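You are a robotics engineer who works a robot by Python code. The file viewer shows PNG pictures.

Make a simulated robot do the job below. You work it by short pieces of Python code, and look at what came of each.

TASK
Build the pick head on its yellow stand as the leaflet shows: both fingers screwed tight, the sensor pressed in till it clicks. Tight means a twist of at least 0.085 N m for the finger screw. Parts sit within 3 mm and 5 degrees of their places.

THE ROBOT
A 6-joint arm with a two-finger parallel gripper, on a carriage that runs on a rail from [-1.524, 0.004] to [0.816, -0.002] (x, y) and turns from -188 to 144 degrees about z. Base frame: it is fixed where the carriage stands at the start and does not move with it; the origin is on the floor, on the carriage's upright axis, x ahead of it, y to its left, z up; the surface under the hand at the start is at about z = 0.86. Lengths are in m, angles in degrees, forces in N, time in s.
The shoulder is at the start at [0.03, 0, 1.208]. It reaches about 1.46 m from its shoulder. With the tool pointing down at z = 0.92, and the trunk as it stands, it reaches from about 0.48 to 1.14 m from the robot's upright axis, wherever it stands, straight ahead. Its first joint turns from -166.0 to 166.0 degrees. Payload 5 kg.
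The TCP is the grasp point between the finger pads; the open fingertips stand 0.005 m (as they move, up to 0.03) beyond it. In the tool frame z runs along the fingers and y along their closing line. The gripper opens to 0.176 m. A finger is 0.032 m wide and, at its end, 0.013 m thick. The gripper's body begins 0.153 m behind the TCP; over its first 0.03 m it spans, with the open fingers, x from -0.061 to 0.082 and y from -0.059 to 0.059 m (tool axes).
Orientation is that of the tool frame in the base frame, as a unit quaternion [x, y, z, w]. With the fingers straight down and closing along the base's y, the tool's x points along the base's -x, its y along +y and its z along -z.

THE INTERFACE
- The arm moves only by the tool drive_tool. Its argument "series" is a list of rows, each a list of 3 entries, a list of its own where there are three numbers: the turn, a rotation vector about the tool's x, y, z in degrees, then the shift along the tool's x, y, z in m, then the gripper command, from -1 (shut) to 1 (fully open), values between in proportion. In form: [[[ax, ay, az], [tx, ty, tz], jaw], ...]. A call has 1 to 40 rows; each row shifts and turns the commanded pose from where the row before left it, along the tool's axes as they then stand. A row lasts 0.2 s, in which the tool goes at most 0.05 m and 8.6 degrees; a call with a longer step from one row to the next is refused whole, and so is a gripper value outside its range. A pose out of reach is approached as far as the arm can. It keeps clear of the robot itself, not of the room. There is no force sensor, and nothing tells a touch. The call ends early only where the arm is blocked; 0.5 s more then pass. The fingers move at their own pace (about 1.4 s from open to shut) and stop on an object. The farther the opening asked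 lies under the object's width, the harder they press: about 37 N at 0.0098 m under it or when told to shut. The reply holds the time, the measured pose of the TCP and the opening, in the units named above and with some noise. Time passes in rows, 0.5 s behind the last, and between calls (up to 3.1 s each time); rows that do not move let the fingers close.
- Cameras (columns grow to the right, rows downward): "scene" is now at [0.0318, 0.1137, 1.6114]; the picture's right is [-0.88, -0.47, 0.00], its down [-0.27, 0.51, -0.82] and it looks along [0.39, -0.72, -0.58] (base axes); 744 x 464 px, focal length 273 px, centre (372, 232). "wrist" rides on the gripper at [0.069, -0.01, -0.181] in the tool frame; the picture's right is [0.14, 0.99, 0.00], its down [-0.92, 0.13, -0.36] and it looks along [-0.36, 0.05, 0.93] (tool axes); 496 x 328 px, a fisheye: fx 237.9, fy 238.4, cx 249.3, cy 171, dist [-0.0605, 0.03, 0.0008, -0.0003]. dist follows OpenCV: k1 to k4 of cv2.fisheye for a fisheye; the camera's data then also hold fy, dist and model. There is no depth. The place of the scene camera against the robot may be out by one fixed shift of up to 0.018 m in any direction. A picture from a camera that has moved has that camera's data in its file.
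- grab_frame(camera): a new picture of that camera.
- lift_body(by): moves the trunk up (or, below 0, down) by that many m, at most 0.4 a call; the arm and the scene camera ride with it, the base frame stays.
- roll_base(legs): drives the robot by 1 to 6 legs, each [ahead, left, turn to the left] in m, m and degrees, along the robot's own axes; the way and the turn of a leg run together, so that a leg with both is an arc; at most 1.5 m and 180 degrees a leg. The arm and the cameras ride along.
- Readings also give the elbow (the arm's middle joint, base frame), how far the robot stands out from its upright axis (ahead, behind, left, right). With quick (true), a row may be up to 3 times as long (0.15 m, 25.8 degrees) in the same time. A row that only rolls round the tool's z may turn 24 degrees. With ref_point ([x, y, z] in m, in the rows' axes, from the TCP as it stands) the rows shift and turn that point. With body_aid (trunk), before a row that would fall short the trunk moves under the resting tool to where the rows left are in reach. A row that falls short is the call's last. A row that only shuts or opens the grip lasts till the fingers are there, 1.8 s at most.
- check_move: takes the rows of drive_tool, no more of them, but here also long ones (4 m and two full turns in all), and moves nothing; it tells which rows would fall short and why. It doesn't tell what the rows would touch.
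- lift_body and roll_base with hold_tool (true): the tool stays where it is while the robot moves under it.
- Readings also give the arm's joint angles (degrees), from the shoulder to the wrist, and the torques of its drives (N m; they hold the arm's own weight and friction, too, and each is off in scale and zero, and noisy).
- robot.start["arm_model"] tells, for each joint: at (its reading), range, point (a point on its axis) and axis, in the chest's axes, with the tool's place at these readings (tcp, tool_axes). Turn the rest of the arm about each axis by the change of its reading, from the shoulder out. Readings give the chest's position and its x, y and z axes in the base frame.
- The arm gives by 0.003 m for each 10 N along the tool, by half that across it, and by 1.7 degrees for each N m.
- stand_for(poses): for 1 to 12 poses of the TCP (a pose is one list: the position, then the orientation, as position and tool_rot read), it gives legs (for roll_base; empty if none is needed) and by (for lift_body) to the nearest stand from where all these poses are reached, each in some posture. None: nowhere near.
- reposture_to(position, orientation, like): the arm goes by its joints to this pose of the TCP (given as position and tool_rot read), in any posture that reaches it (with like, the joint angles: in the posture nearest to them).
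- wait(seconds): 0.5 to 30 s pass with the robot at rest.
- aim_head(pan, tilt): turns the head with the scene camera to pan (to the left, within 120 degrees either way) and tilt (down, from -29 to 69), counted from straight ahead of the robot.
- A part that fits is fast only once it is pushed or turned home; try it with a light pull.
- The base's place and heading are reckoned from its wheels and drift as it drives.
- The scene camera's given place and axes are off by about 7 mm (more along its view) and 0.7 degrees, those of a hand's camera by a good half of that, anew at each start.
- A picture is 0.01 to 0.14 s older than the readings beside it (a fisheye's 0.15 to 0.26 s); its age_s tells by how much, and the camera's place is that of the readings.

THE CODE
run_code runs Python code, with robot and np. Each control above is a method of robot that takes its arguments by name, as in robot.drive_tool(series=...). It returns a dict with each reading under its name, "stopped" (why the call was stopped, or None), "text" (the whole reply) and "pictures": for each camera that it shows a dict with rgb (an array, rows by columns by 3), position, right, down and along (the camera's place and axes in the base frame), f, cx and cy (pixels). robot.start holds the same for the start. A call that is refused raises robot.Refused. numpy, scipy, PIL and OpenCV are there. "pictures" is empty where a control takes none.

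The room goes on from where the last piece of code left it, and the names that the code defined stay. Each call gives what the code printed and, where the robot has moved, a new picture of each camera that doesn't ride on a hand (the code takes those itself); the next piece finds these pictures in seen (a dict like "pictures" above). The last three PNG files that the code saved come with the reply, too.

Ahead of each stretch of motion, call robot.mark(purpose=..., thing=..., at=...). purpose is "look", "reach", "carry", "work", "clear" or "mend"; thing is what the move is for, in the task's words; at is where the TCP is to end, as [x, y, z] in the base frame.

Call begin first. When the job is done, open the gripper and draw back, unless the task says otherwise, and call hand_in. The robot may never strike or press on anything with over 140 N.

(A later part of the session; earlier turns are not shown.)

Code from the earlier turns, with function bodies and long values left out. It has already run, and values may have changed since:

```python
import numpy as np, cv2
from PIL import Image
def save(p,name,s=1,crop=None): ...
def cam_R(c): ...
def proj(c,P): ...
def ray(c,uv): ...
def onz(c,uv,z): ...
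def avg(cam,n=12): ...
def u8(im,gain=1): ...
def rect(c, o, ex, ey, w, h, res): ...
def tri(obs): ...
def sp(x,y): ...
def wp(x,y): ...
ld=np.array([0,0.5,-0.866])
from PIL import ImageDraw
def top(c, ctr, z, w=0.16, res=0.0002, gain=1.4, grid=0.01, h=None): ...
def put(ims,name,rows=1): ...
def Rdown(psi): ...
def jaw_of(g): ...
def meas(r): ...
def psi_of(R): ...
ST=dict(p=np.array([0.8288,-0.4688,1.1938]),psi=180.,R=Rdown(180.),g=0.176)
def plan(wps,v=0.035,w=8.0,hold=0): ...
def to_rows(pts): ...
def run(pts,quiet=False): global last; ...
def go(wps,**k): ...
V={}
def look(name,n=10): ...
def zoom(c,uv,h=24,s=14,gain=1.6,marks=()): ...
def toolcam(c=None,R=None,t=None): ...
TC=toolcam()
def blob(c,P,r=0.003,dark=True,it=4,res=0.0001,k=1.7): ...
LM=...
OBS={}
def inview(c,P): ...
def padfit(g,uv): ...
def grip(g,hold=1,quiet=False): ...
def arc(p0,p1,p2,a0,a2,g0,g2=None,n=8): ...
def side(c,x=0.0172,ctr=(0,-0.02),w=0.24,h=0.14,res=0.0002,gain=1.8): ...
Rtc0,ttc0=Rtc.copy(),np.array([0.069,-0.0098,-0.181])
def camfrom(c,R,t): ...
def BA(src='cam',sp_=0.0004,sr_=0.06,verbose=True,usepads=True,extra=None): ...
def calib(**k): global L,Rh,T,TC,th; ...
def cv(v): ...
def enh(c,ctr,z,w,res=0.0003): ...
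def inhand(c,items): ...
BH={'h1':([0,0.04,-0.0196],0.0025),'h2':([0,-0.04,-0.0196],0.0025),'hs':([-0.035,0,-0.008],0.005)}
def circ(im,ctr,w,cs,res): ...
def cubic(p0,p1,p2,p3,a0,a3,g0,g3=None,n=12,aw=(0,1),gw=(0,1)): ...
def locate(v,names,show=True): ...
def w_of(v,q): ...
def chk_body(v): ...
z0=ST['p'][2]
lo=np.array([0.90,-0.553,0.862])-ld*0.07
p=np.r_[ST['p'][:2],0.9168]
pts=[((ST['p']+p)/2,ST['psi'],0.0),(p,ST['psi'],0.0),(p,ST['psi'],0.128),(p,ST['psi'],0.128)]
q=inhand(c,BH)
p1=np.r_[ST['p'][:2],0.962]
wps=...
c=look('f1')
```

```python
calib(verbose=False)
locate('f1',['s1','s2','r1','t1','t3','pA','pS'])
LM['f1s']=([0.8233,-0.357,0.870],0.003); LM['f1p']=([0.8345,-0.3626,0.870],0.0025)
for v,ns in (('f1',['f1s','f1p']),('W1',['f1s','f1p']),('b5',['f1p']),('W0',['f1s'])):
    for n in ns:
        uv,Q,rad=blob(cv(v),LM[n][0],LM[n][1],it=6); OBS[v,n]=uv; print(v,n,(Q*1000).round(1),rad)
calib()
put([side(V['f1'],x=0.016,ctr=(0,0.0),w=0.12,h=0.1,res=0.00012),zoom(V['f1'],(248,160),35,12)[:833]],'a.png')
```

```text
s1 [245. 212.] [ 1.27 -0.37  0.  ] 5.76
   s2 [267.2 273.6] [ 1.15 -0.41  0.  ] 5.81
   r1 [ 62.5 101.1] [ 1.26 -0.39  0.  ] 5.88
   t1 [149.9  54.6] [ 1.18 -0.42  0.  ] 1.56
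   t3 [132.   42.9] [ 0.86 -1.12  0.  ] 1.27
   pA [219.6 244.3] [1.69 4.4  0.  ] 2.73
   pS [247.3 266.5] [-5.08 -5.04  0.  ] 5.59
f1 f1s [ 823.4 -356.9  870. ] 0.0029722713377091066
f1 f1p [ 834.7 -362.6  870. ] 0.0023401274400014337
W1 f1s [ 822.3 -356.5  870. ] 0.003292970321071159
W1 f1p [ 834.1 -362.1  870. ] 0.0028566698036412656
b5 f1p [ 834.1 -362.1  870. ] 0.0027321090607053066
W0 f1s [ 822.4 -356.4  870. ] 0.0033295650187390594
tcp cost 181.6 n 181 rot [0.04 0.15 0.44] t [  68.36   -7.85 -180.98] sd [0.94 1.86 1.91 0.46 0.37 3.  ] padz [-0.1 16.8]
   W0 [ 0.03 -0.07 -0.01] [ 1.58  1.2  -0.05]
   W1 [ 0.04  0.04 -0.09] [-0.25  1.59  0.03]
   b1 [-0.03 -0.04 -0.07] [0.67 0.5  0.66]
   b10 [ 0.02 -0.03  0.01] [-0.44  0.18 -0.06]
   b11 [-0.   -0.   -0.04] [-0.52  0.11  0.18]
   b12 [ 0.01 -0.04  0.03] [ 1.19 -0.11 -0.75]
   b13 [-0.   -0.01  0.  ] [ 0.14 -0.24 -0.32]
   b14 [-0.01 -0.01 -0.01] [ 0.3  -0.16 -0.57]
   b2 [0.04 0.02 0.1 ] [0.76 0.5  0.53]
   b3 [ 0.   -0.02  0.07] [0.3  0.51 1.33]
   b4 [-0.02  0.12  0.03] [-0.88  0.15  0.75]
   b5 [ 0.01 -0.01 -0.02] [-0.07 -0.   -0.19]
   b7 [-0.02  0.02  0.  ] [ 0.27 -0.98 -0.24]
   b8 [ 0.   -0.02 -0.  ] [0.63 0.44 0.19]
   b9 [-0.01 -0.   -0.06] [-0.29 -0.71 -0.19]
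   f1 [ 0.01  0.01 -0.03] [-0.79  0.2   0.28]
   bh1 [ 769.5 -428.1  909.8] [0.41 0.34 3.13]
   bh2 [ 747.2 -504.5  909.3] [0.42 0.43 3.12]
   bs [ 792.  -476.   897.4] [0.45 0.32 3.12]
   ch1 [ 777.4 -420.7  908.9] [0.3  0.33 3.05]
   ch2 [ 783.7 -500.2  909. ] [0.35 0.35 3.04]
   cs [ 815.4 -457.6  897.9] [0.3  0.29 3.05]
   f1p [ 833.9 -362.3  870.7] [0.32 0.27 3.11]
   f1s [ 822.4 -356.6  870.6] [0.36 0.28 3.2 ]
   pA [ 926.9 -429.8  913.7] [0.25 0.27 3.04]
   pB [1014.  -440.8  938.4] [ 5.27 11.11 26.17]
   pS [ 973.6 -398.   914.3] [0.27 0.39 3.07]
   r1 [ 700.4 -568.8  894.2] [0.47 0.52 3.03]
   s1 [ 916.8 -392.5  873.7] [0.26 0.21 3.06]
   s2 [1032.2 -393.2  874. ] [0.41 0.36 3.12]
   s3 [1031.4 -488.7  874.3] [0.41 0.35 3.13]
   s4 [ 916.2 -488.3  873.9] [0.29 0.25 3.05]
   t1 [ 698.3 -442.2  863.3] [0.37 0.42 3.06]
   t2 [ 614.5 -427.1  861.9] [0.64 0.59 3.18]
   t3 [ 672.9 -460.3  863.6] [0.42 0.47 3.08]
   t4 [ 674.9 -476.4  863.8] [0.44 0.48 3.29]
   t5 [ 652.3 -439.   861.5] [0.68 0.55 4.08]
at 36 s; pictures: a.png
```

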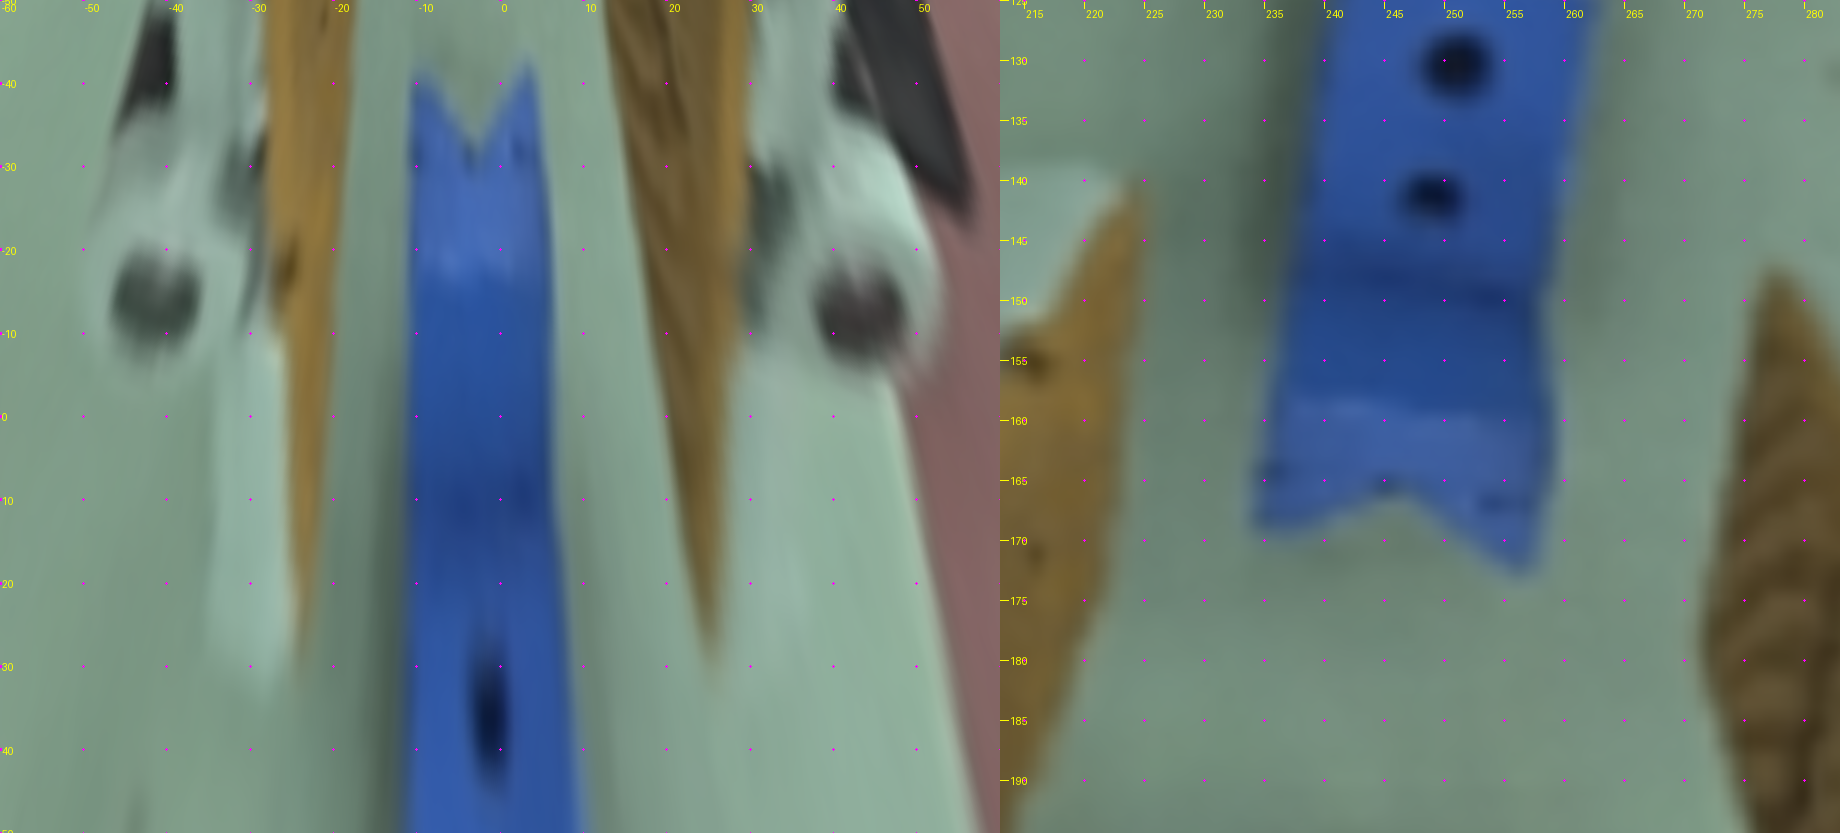

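```python
del OBS['f1','pA'],OBS['f1','pS']
def pri(L_): return np.concatenate([(L_[n]-np.array(LM[n][0]))/0.004 for n in L_])
_BA=BA
def calib(**k):
    global Rh,th,L,T,TC
    Rh,th,L,T=_BA('tcp',sp_=0.0006,extra=pri,**k); TC=toolcam(R=Rh,t=th)
calib(verbose=False); print({n:(L[n]*1000).round(1) for n in ('pA','pB','pS')})
locate('f1',['pA','pS']); calib(verbose=False); print({n:(L[n]*1000).round(1) for n in ('pA','pB','pS','f1s','f1p','t1','s1')},th,T['f1'][1])
r=go([([0.8365,-0.3641,0.8965],154.0,0.046)],v=0.02,hold=2)
c=look('f1b')
FH={'s':([0.017,0,0.026],0.003),'p':([0.004,0,0.026],0.0025)}
q=inhand(c,FH); save(u8(c['rgb'],1.4),'w.png',3)
```

```text
{'pA': array([ 934.3, -440.5,  935.4]), 'pB': array([1013.8, -441. ,  936.1]), 'pS': array([ 974.2, -405.5,  923.9])}
   pA [207.1 264.9] [0.37 0.27 0.  ] 2.52
   pS [248.  275.9] [0.23 0.1  0.  ] 5.19
{'pA': array([ 934.4, -440.5,  935.4]), 'pB': array([1013.9, -441. ,  936.1]), 'pS': array([ 974.3, -405.6,  923.9]), 'f1s': array([ 822.2, -356.7,  867.3]), 'f1p': array([ 833.7, -362.4,  867.3]), 't1': array([ 698.2, -442.5,  859.9]), 's1': array([ 916.6, -392.4,  870. ])} [ 0.06791191 -0.00798159 -0.17779631] [ 0.83826299 -0.36412248  0.94626866]
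t 36.8 pos [ 0.8384 -0.3645  0.8981] err mm [ 1.9 -0.4  1.6] rot err [0.03 0.11 0.46] gap 0.0462 J [31.8, 43.2, 0.0, 115.3, -0.2, 21.7, -5.9] tq [-2.5, -53.21, 1.72, -7.71, 0.57, -0.62, -0.55] stopped None
   s [250.75 141.51] [18.12 -0.43 26.  ] 2.87
   p [249.07 155.33] [ 5.28 -0.24 26.  ] 2.59
at 37 s; pictures: scene, w.png
```

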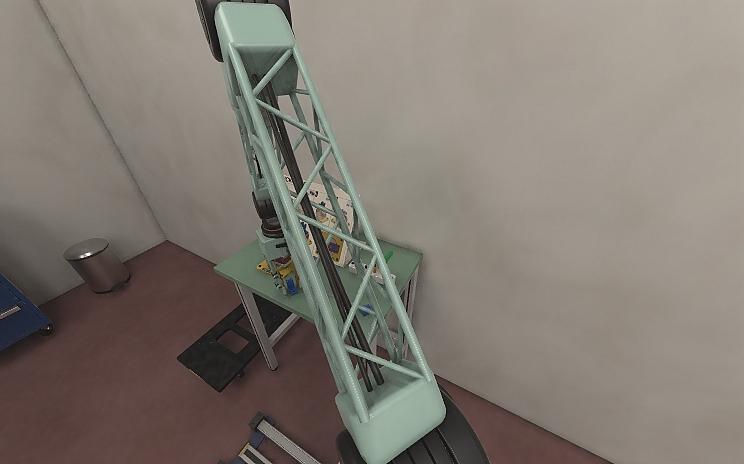

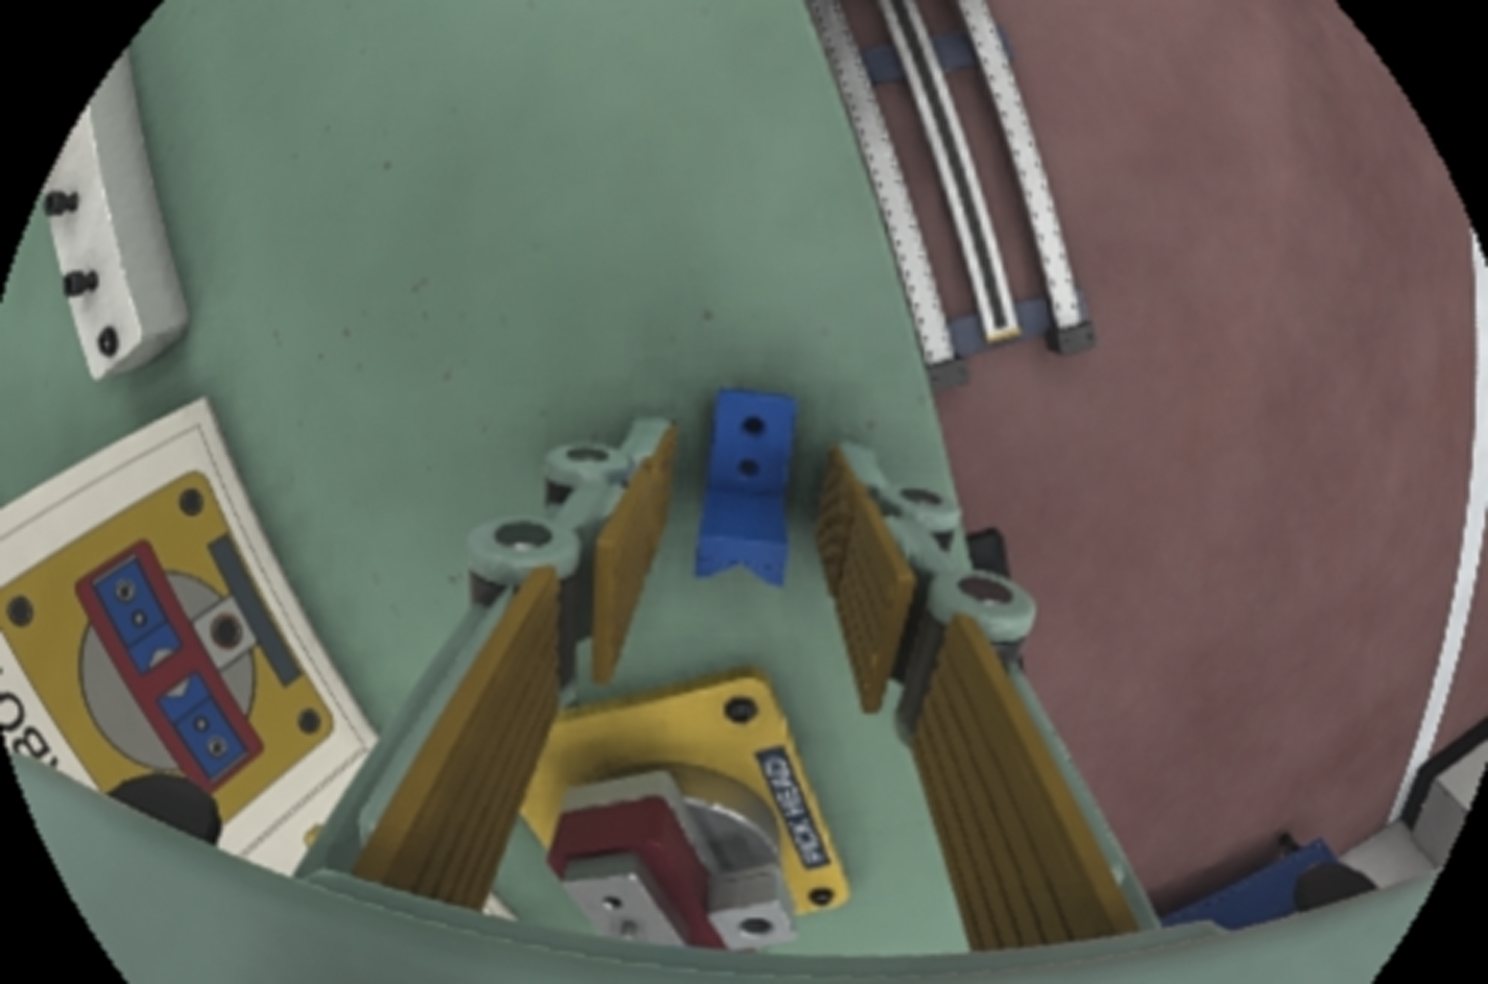

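```python
locate('f1b',['s1','s2','r1','t1','t3','pS','f1s','f1p']); calib(verbose=False)
print(th,T['f1b'][1],{n:(L[n]*1000).round(1) for n in ('pA','pB','pS','f1s','f1p','t1','s1')})
r=grip(0.0,hold=2)
c=look('f1c'); locate('f1c',['s1','s2','r1','t1','t3','pS']); calib(verbose=False)
zf=T['f1c'][1][2]-(L['f1s'][2]+L['f1p'][2])/2; print('foot top in tool z',zf)
FH={'s':([0.017,0,zf],0.003),'p':([0.004,0,zf],0.0025)}
q=inhand(c,FH); save(u8(c['rgb'],1.4),'w.png',3)
def tview(c,z,ctr=(0,0),w=0.07,res=0.0001,gain=1.8):
    # view in the tool frame: right=+y, up=+x
    im=Image.fromarray(u8(rect(toolcam(c,Rh,th),[ctr[0],ctr[1],z],[0,1,0],[-1,0,0],w,w,res),gain)); d=ImageDraw.Draw(im); n=im.size[0]
    for a in np.arange(-20,21)*0.005:
        d.text(((a-ctr[1])/res+n/2+2,2),'%d'%round(a*1000),fill=(255,255,0)); d.text((2,-(a-ctr[0])/res+n/2-5),'%d'%round(a*1000),fill=(255,255,0))
        for b in np.arange(-20,21)*0.005:
            u=(a-ctr[1])/res+n/2; v=-(b-ctr[0])/res+n/2; d.ellipse([u-1,v-1,u+1,v+1],fill=(255,0,255))
    return np.array(im)
put([tview(V['f1b'],zf),tview(V['f1c'],zf)],'a.png')
```

```text
s1 [246.4 236.2] [ 1.73 -0.83  0.  ] 5.88
   s2 [273.3 298.3] [ 2.94 -0.78  0.  ] 6.11
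   r1 [ 35.6 113.5] [ 0.98 -1.66  0.  ] 6.18
   t1 [128.6  54.8] [ 0.92 -0.97  0.  ] 1.49
   t3 [108.7  42.4] [ 1.02 -0.87  0.  ] 1.3
   f1s [250.7 141.5] [ 0.77 -0.71  0.  ] 2.93
   f1p [249.1 155.3] [ 1.24 -0.52  0.  ] 2.66
[ 0.06795071 -0.00792089 -0.17763838] [ 0.83764471 -0.36406108  0.897388  ] {'pA': array([ 934.4, -440.6,  935.4]), 'pB': array([1013.8, -441.1,  936. ]), 'pS': array([ 974.3, -405.7,  923.9]), 'f1s': array([ 822.1, -356.8,  867.3]), 'f1p': array([ 833.8, -362.4,  867.2]), 't1': array([ 698.3, -442.5,  859.9]), 's1': array([ 916.7, -392.6,  870.1])}
t 38.2 pos [ 0.8364 -0.3649  0.8971] err mm [-0.1 -0.8  0.6] rot err [0.03 0.11 0.46] gap 0.0241 J [31.9, 43.1, 0.0, 115.4, -0.2, 21.6, -6.0] tq [-2.03, -53.95, 2.18, -9.21, 0.49, -0.63, -0.58] stopped None
   s1 [246.9 236.3] [-0.96 -0.3   0.  ] 5.86
   s2 [273.6 298.1] [-1.2  -0.16  0.  ] 6.08
   r1 [ 36.1 113.8] [-0.05  0.11  0.  ] 6.2
   t1 [129.   55.2] [-0.27 -0.42  0.  ] 1.48
   t3 [109.   42.8] [-0.16 -0.52  0.  ] 1.3
foot top in tool z 0.030348973692386316
   s [251.07 141.69] [17.03  0.09 30.35] 2.82
   p [249.39 155.51] [ 3.92  0.29 30.35] 2.5
at 38 s; pictures: scene, w.png, a.png
```

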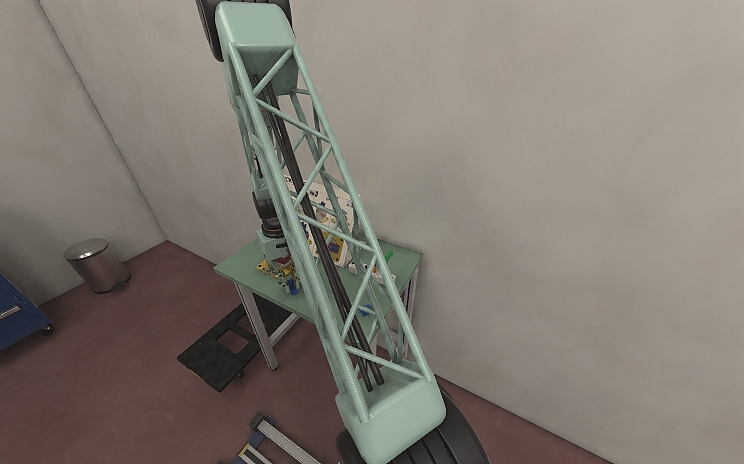

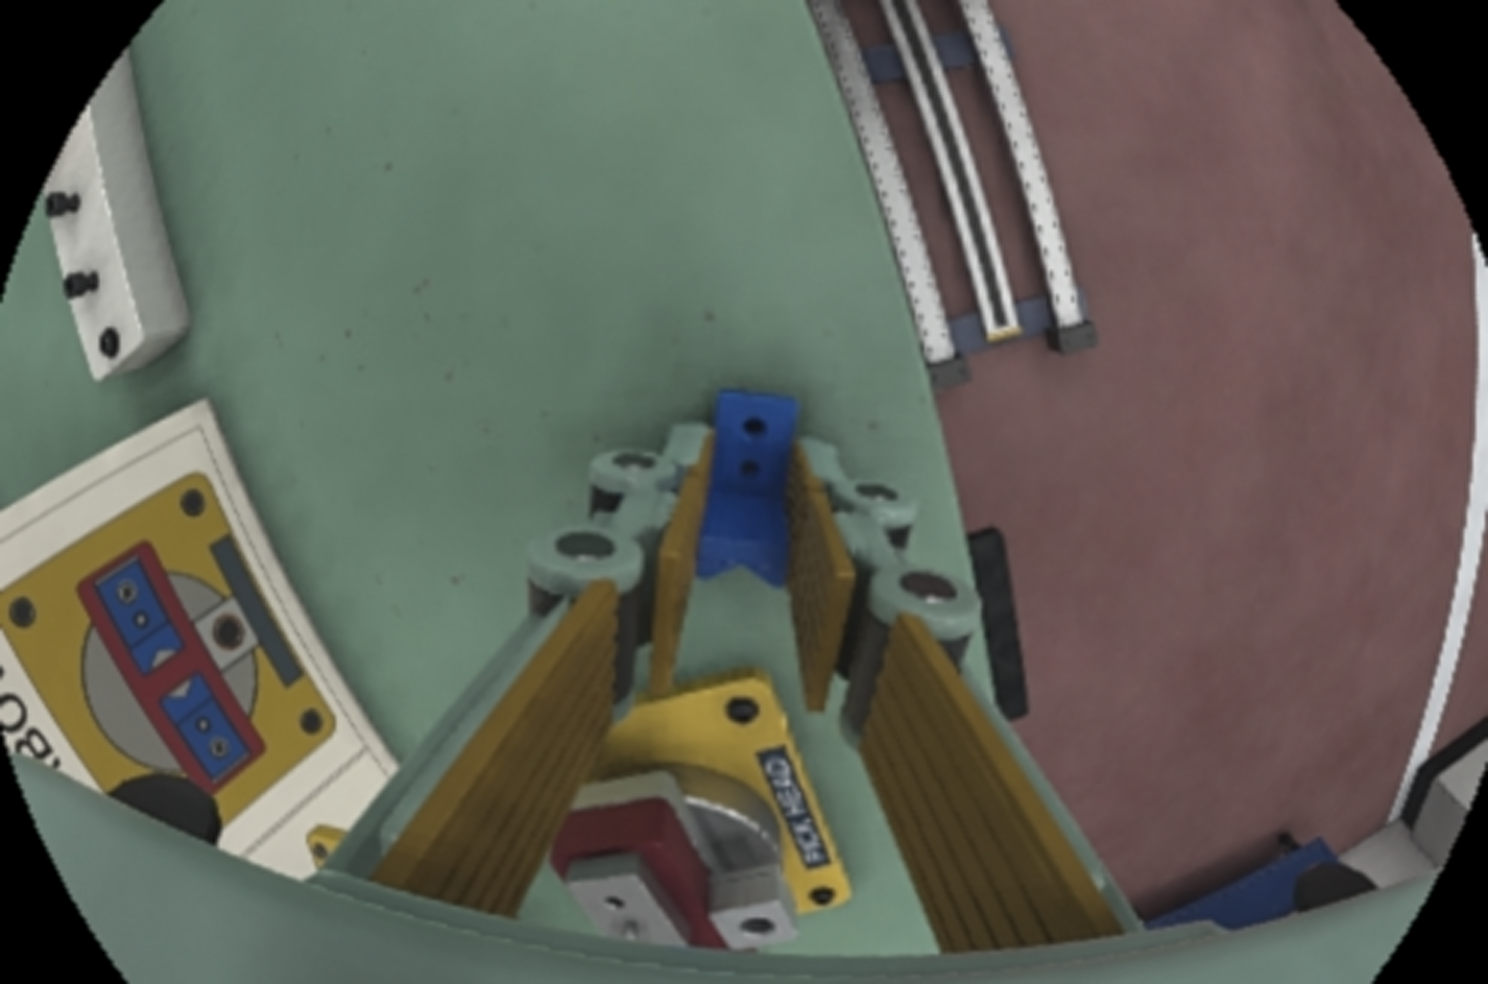

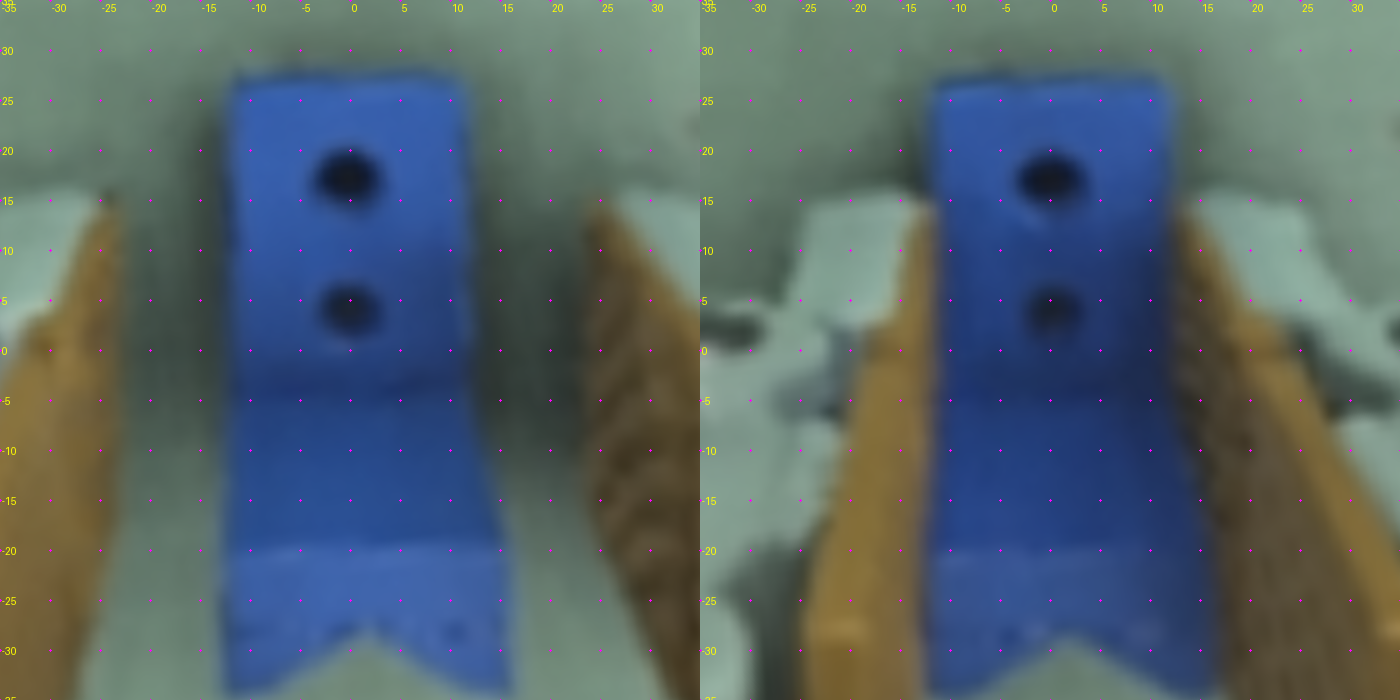

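```python
robot.mark(purpose='carry',thing='first blue finger onto the near jaw of the body',at=[0.9514,-0.4407,0.974])
p0=ST['p']+[0,0,0.02]
wps=[(p0,ST['psi'],0.0,0.02)]+cubic(p0,[0.838,-0.365,1.02],[0.925,-0.43,1.02],[0.9506,-0.4407,0.986],ST['psi'],179.5,0.0)
r=go(wps,v=0.028,hold=2)
c=look('f1d'); q=inhand(c,FH); save(u8(c['rgb'],1.4),'w.png',3)
locate('f1d',['s1','s4','pS','r1'])
```

```text
t 40.9 pos [ 0.9518 -0.4405  0.9866] err mm [1.2 0.2 0.6] rot err [-0.12 -0.11  0.04] gap 0.0241 J [32.2, 44.0, 0.0, 94.9, -0.1, 41.0, -31.4] tq [-1.4, -59.71, 1.53, -15.15, 0.44, -1.05, -0.52] stopped None
   s [250.55 141.83] [16.84 -0.35 30.35] 2.57
   p [250.3  156.95] [ 2.67  1.29 30.35] 1.93
   s1 [289.8 116.5] [ 0.59 -0.72  0.  ] 5.69
   s4 [213.5 107.1] [ 0.91 -0.91  0.  ] 5.84
   pS [278.5 166. ] [-8.49 -0.79  0.  ] 4.71
at 41 s; pictures: scene, w.png
```

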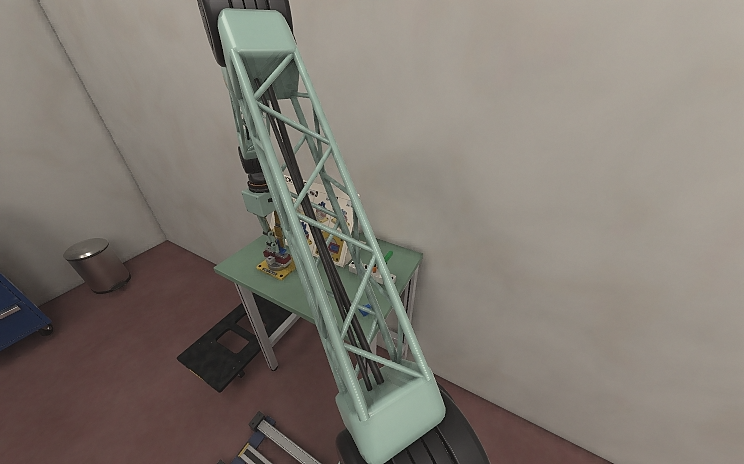

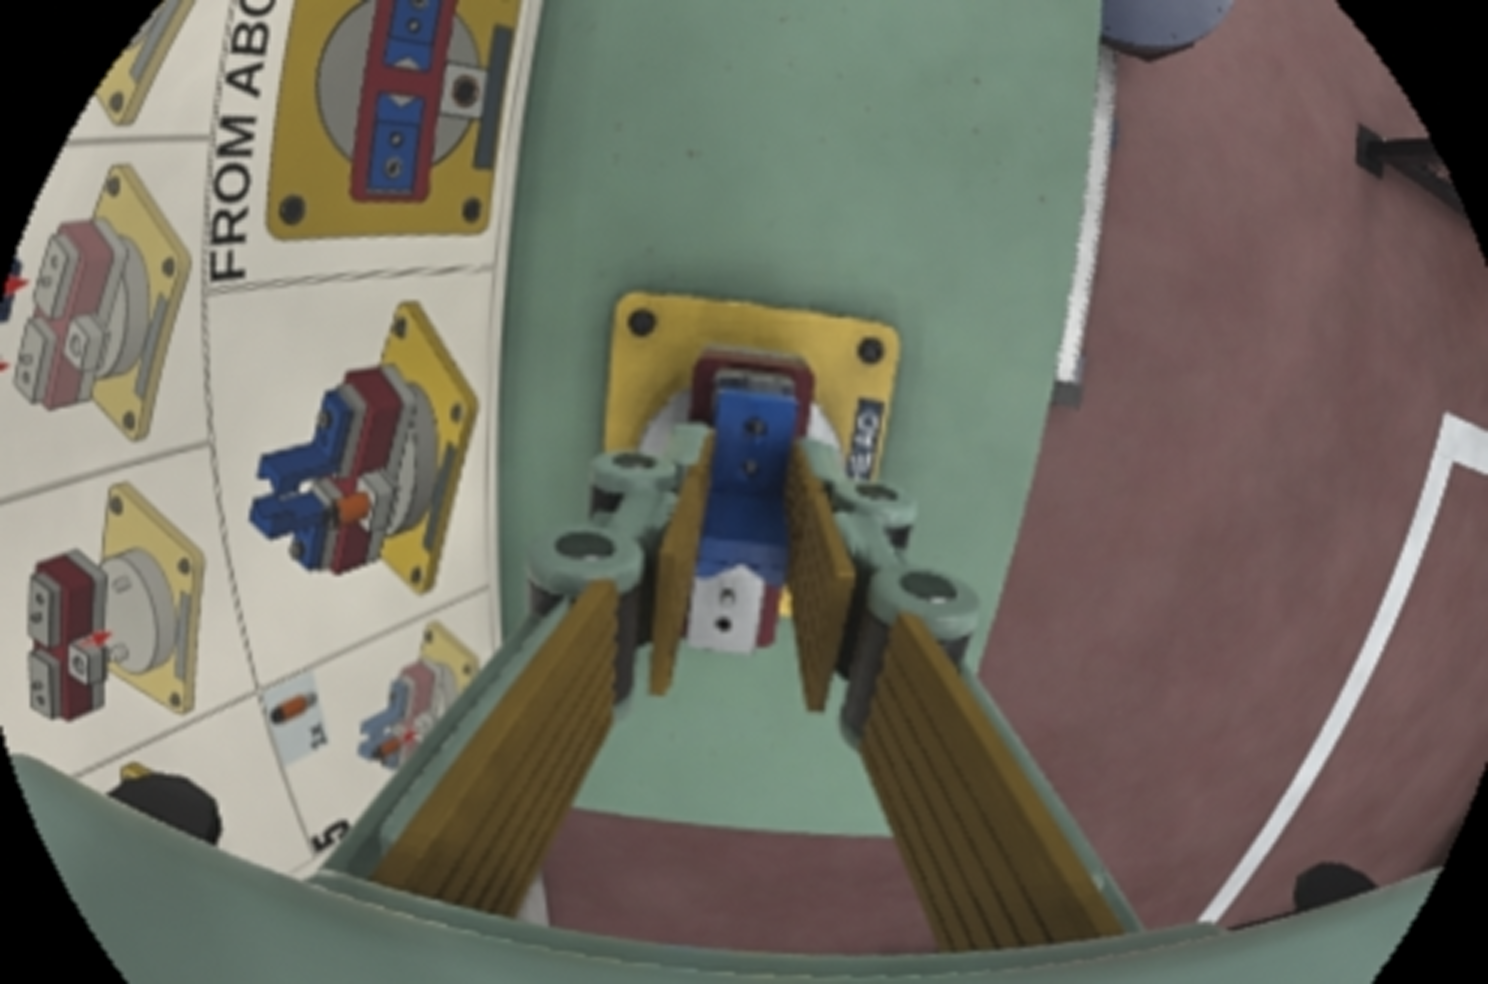

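```python
del OBS['f1d','pS']
locate('f1d',['pB']); calib(verbose=False)
print(th,T['f1d'][1],psi_of(T['f1d'][0]),{n:(L[n]*1000).round(1) for n in ('pA','pB','pS','f1s','f1p','t1','s1')})
zf=T['f1c'][1][2]-(L['f1s'][2]+L['f1p'][2])/2
FH={'s':([0.017,0,zf],0.003),'p':([0.004,0,zf],0.0025)}
qf=inhand(V['f1c'],FH)
print('screw hole',(w_of('f1d',qf['s'])*1000).round(2),'pin hole',(w_of('f1d',qf['p'])*1000).round(2))
def lines(im,ctr,res,segs,col=(255,0,0)):
    im=Image.fromarray(im); d=ImageDraw.Draw(im); nx,ny=im.size
    for a,b in segs: d.line([(a[0]-ctr[0])/res+nx/2,-(a[1]-ctr[1])/res+ny/2,(b[0]-ctr[0])/res+nx/2,-(b[1]-ctr[1])/res+ny/2],fill=col)
    return np.array(im)
ctr=[0.974,-0.4408]
put([top(cv(v),ctr,0.9358,0.13,0.00008,h=0.045,grid=0.005,gain=1.7) for v in ('b14','f1d')],'a.png',2)
put([tview(V['f1c'],zf),tview(V['f1d'],zf)],'b.png')
```

```text
pB [240.7 207.7] [ 1.07 -0.63  0.  ] 2.6
[ 0.06806073 -0.00785338 -0.17773892] [ 0.95122943 -0.43991668  0.9862126 ] 179.513122076407 {'pA': array([ 934.4, -440.7,  935.3]), 'pB': array([1013.9, -441.3,  936. ]), 'pS': array([ 974.3, -405.8,  923.9]), 'f1s': array([ 822. , -356.9,  867.3]), 'f1p': array([ 833.7, -362.5,  867.1]), 't1': array([ 698.1, -442.5,  859.9]), 's1': array([ 916.6, -392.7,  870.1])}
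   s [251.07 141.69] [17.14  0.1  30.38] 2.82
   p [249.39 155.51] [ 4.02  0.29 30.38] 2.5
screw hole [ 934.15 -439.72  955.8 ] pin hole [ 947.27 -439.65  955.82]
at 41 s; pictures: a.png, b.png
```

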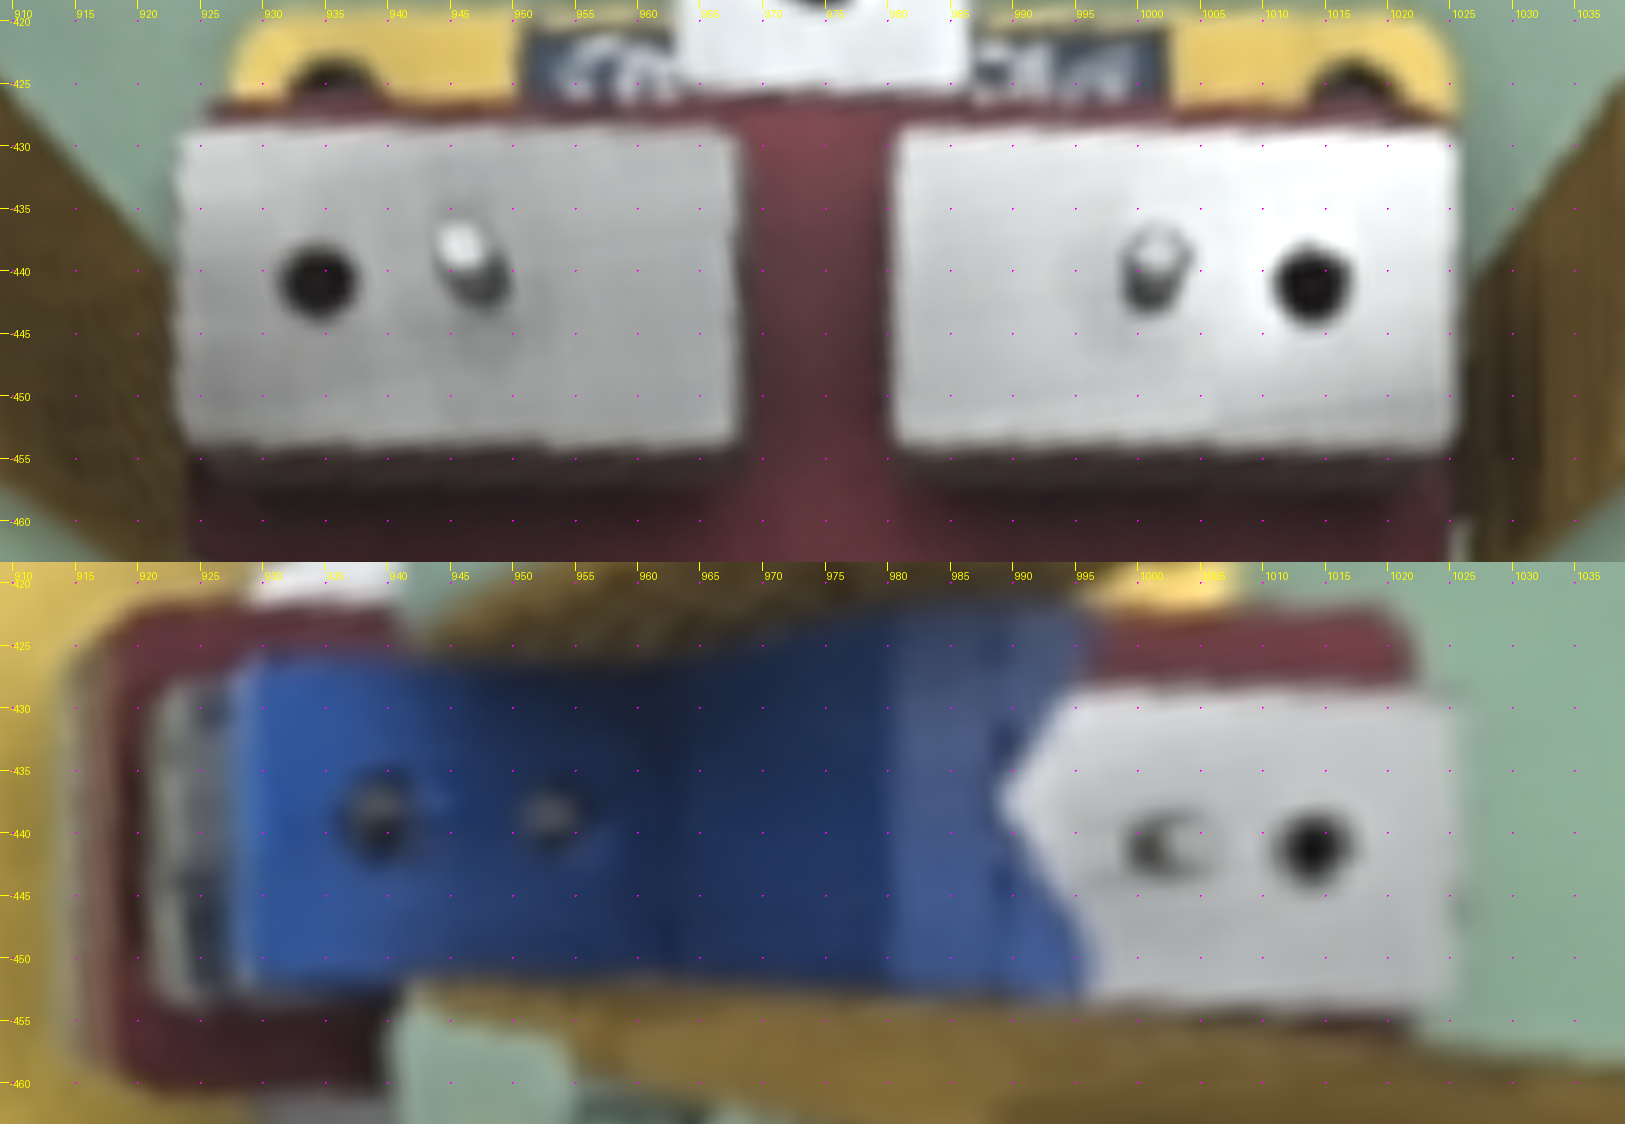

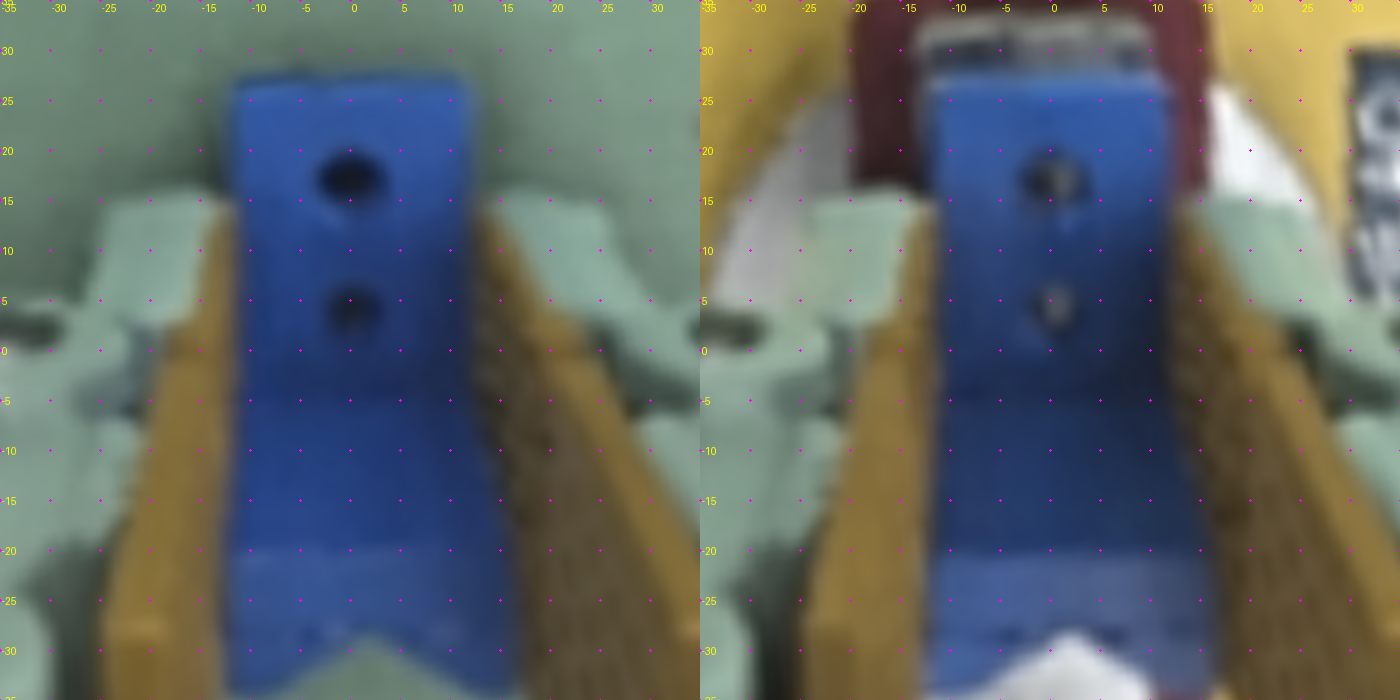

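```python
r=go([(ST['p']+[0.0001,-0.0011,-0.0045],ST['psi'],0.0)],v=0.01,hold=2)
def chk_f(v,names,qf,hole,sgn):
    c=look(v); locate(v,names,False); calib(verbose=False)
    ax=(L['pB']-L['pA']); ax[2]=0; ax/=np.linalg.norm(ax)
    print('screw hole off',((w_of(v,qf['s'])-L[hole])*1000).round(2),'pin off',((w_of(v,qf['p'])-L[hole]-sgn*0.013*ax)*1000).round(2),'psi',round(psi_of(T[v][0]),2),'body',np.degrees(np.arctan2(ax[1],ax[0])).round(2),'tcp',(T[v][1]*1000).round(1))
chk_f('f1e',['s1','s4','pB'],qf,'pA',1)
```

```text
t 41.6 pos [ 0.9518 -0.443   0.9827] err mm [ 1.1 -1.2  1.2] rot err [-0.12 -0.11 -0.07] gap 0.0241 J [32.3, 44.3, 0.0, 94.9, 0.0, 40.8, -31.6] tq [-0.76, -58.06, 3.13, -15.24, 0.47, -0.75, -0.64] stopped None
screw hole off [-0.27 -0.9  16.19] pin off [-0.15 -0.73 16.21] psi 179.42 body -0.51 tcp [ 951.2 -441.9  982. ]
at 42 s; pictures: scene
```

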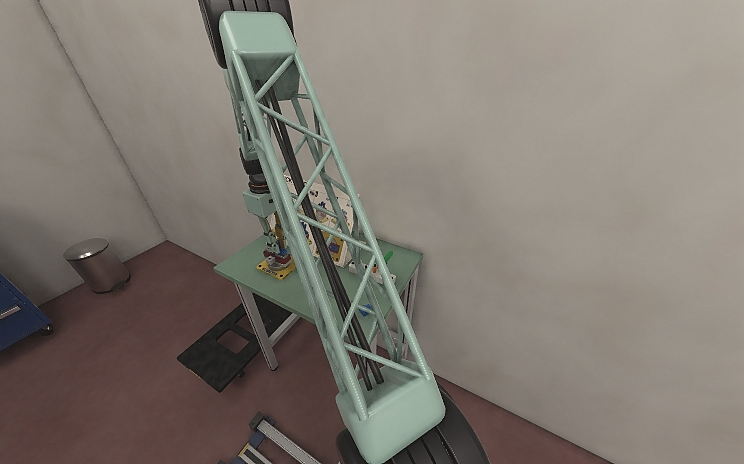

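```python
put([tview(V['f1d'],zf+0.0202,ctr=(0.01,0),w=0.07),tview(V['f1e'],zf+0.0162,ctr=(0.01,0),w=0.07)],'b.png')
for v in ('f1d','f1e'):
    c=V[v]; Rr=cam_R(c)@Rtc0.T
    print(v,'cmd',c['cmd']['p']*1000,'read',c['tp']*1000,'cam',((c['position']-Rr@ttc0)*1000).round(1),'BA',(T[v][1]*1000).round(1),c['read']['chest position'])
for v in V:
    if v in T and 'cmd' in V[v]:
        c=V[v]; Rr=cam_R(c)@Rtc0.T
        print(v,'BA-cmd',((T[v][1]-c['cmd']['p'])*1000).round(1),'BA-read',((T[v][1]-c['tp'])*1000).round(1),'BA-cam',((T[v][1]-(c['position']-Rr@ttc0))*1000).round(1))
```

```text
f1d cmd [ 950.6 -440.7  986. ] read [ 951.8 -440.5  986.6] cam [ 951.8 -438.6  986.8] BA [ 951.4 -440.1  986.4] [0.2209, -0.0014, 1.2077]
f1e cmd [ 950.7 -441.8  981.5] read [ 951.8 -443.   982.7] cam [ 950.9 -440.2  982.5] BA [ 951.2 -441.9  982. ] [0.221, -0.0014, 1.2077]
b1 BA-cmd [ 1.8 -0.8  0.8] BA-read [0.9 0.1 0.8] BA-cam [ 2.  -1.8  2.2]
b2 BA-cmd [ 1.2 -0.5 -0.4] BA-read [0.8 0.2 0.6] BA-cam [ 0.4 -2.3  1. ]
b3 BA-cmd [ 0.8 -0.5  0.3] BA-read [0.3 0.2 1.5] BA-cam [-0.  -2.2  1.7]
b4 BA-cmd [-0.1  1.5  1.2] BA-read [-0.9  0.2  1.1] BA-cam [ 0.4 -0.9  1. ]
b5 BA-cmd [1.1 0.9 0.7] BA-read [ 0.1 -0.2 -0.1] BA-cam [-0.1 -2.1  0. ]
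b7 BA-cmd [1.8 0.1 0.5] BA-read [ 0.3 -1.2 -0.2] BA-cam [ 0.7 -2.7  0.6]
b8 BA-cmd [ 1.8 -0.2 -0. ] BA-read [0.8 0.4 0.3] BA-cam [ 1.  -1.4 -0.1]
b9 BA-cmd [ 1.8  0.1 -0.9] BA-read [-0.2 -0.8 -0.2] BA-cam [ 0.4 -1.9  0.3]
b10 BA-cmd [1.2 0.3 0.9] BA-read [-0.4  0.1 -0.1] BA-cam [ 1.1 -2.5  0.1]
b11 BA-cmd [1.4 0.2 6.1] BA-read [-0.4 -0.   0.2] BA-cam [ 1.  -2.5  0.4]
b12 BA-cmd [ 1.   0.3 -0.3] BA-read [ 1.3 -0.2 -0.9] BA-cam [ 0.4 -1.1  1.1]
b13 BA-cmd [ 1.7  0.1 10.1] BA-read [ 0.3 -0.4 -0.2] BA-cam [-0.  -1.5  0.6]
b14 BA-cmd [ 1.  -0.4 -0.3] BA-read [ 0.5 -0.3 -0.5] BA-cam [ 2.2 -1.9 -0.3]
f1 BA-cmd [ 1.1 -0.4  1.4] BA-read [-0.7 -0.2  0.2] BA-cam [-0.2 -1.2  2.5]
f1b BA-cmd [ 1.2 -0.2  0.9] BA-read [-0.7  0.2 -0.7] BA-cam [-0.8 -1.7  0.8]
f1c BA-cmd [ 0.4 -0.5  1.2] BA-read [0.5 0.3 0.6] BA-cam [ 0.8 -0.5  0.1]
f1d BA-cmd [0.8 0.6 0.4] BA-read [-0.4  0.4 -0.2] BA-cam [-0.5 -1.5 -0.4]
f1e BA-cmd [ 0.5 -0.1  0.5] BA-read [-0.6  1.1 -0.7] BA-cam [ 0.3 -1.7 -0.5]
at 42 s; pictures: b.png
```

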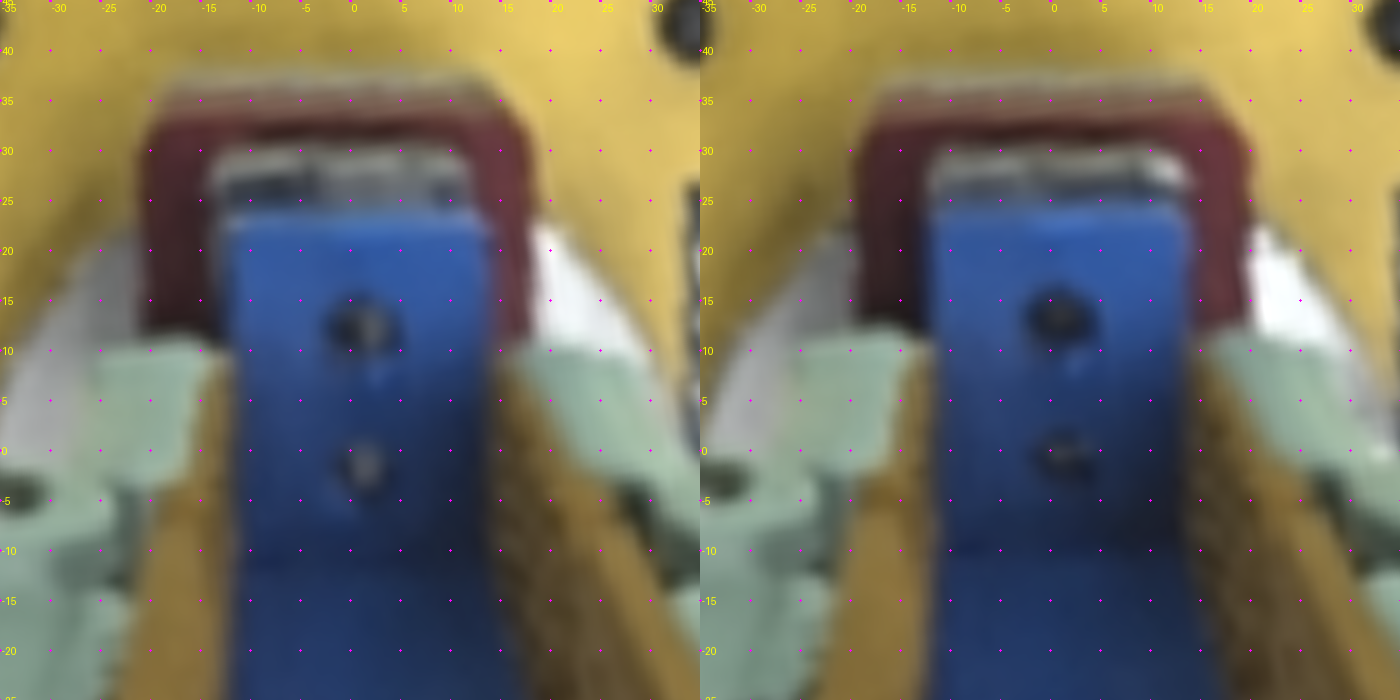

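```python
robot.mark(purpose='work',thing='seat the first blue finger on its pin',at=[0.9513,-0.441,0.9735])
r=go([(ST['p']+[0.0001,0.0004,-0.002],ST['psi'],0.0),(ST['p']+[0.0001,0.0004,-0.0115],ST['psi'],0.0)],v=0.003,hold=2)
chk_f('f1f',['s1','s4','pB'],qf,'pA',1)
put([tview(V['f1c'],zf),tview(V['f1f'],zf)],'b.png')
```

```text
t 43.3 pos [ 0.9504 -0.4411  0.973 ] err mm [-0.4  0.3  3. ] rot err [-0.12 -0.11 -0.07] gap 0.0241 J [32.2, 44.9, 0.0, 95.1, 0.0, 40.0, -31.5] tq [-1.43, -56.11, 1.02, -12.3, 0.37, -1.11, -0.59] stopped None
screw hole off [-0.11  0.22  7.54] pin off [0.01 0.39 7.57] psi 179.43 body -0.52 tcp [ 951.3 -440.8  973.3]
at 43 s; pictures: scene, b.png
```

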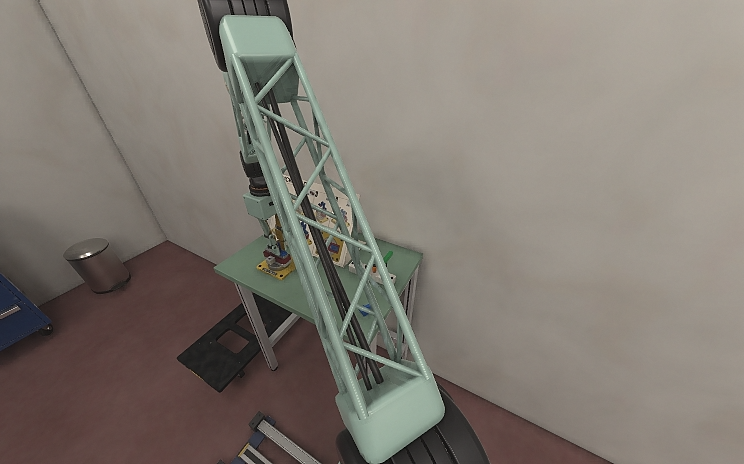

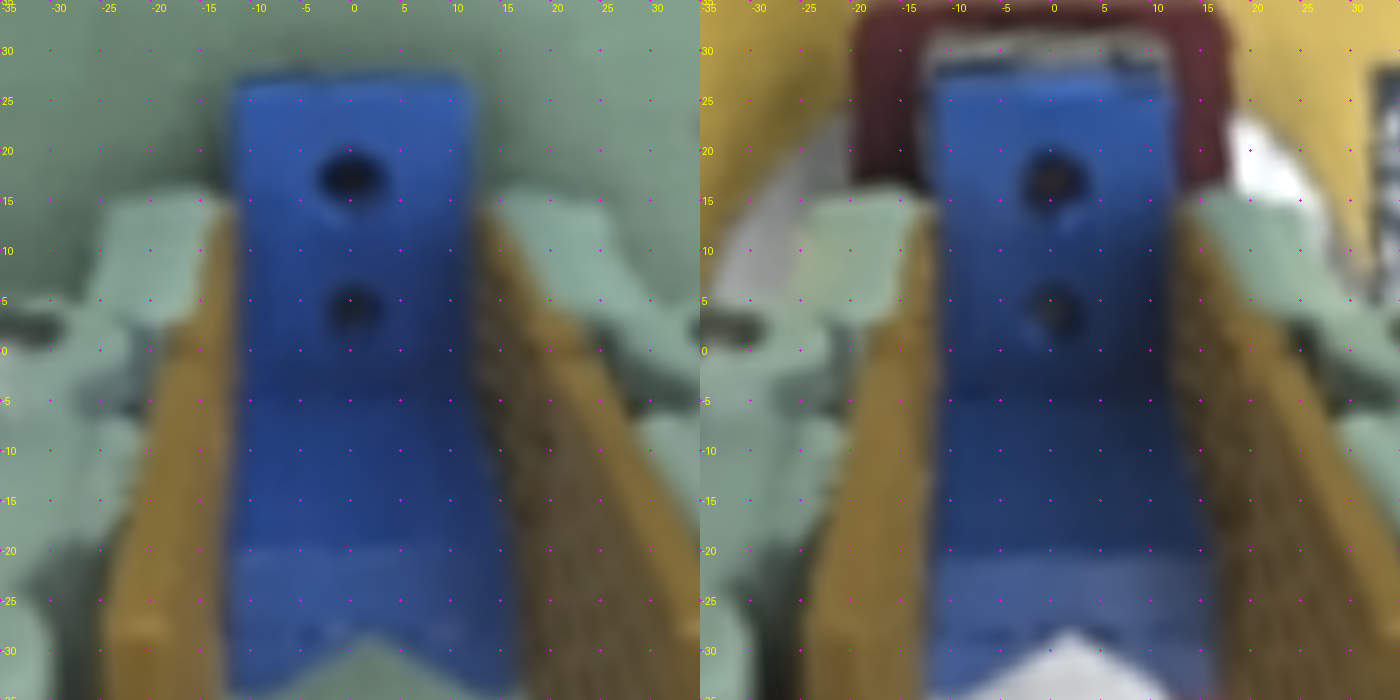

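```python
for n,P in (('f2s',[0.5636,-0.412,0.8673]),('f2p',[0.553,-0.406,0.8673])):
    uv,Q,rad=blob(cv('W0'),P,0.003,it=6); LM[n]=(Q.tolist(),0.003 if n[-1]=='s' else 0.0025); OBS['W0',n]=uv; print(n,Q)
d=np.array(LM['f2s'][0])-LM['f2p'][0]; print(np.degrees(np.arctan2(d[1],d[0])))
d/=np.linalg.norm(d)
g2=np.array(LM['f2s'][0])-0.017*d; print(g2)
robot.mark(purpose='clear',thing='first blue finger, seated on its jaw',at=[0.951,-0.441,1.02])
p=ST['p']+[0,0,0.002]
r=run([(p,ST['psi'],0.0),(p,ST['psi'],0.046),(p,ST['psi'],0.046)])
c=look('f1g'); put([tview(V['f1f'],zf),tview(V['f1g'],zf)],'b.png')
p1=np.r_[ST['p'][:2],1.02]
wps=[(p1,ST['psi'],0.046,0.022)]+cubic(p1,p1+[0,0,0.04],[g2[0]+0.03,g2[1],1.06],[g2[0]-0.0008,g2[1],0.945],ST['psi'],-29.0,0.046,aw=(0.01,0.97))
pts=plan(wps,v=0.04,w=8.4,hold=2); print(len(pts),robot.check_move(series=to_rows(pts))['text'])
```

```text
f2s [ 0.56378903 -0.41151329  0.8673    ]
f2p [ 0.55319728 -0.40571515  0.8673    ]
-28.697218946816314
[ 0.54887715 -0.40335022  0.8673    ]
t 44.4 pos [ 0.9512 -0.4408  0.9717] err mm [ 0.4  0.6 -0.3] rot err [-0.11  0.    0.16] gap 0.0458 J [32.2, 44.9, 0.0, 95.1, 0.0, 39.9, -31.8] tq [-2.66, -58.81, 1.78, -15.21, 0.51, -0.77, -0.62] stopped None
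32 every row is in reach
at 44 s; pictures: scene, b.png
```

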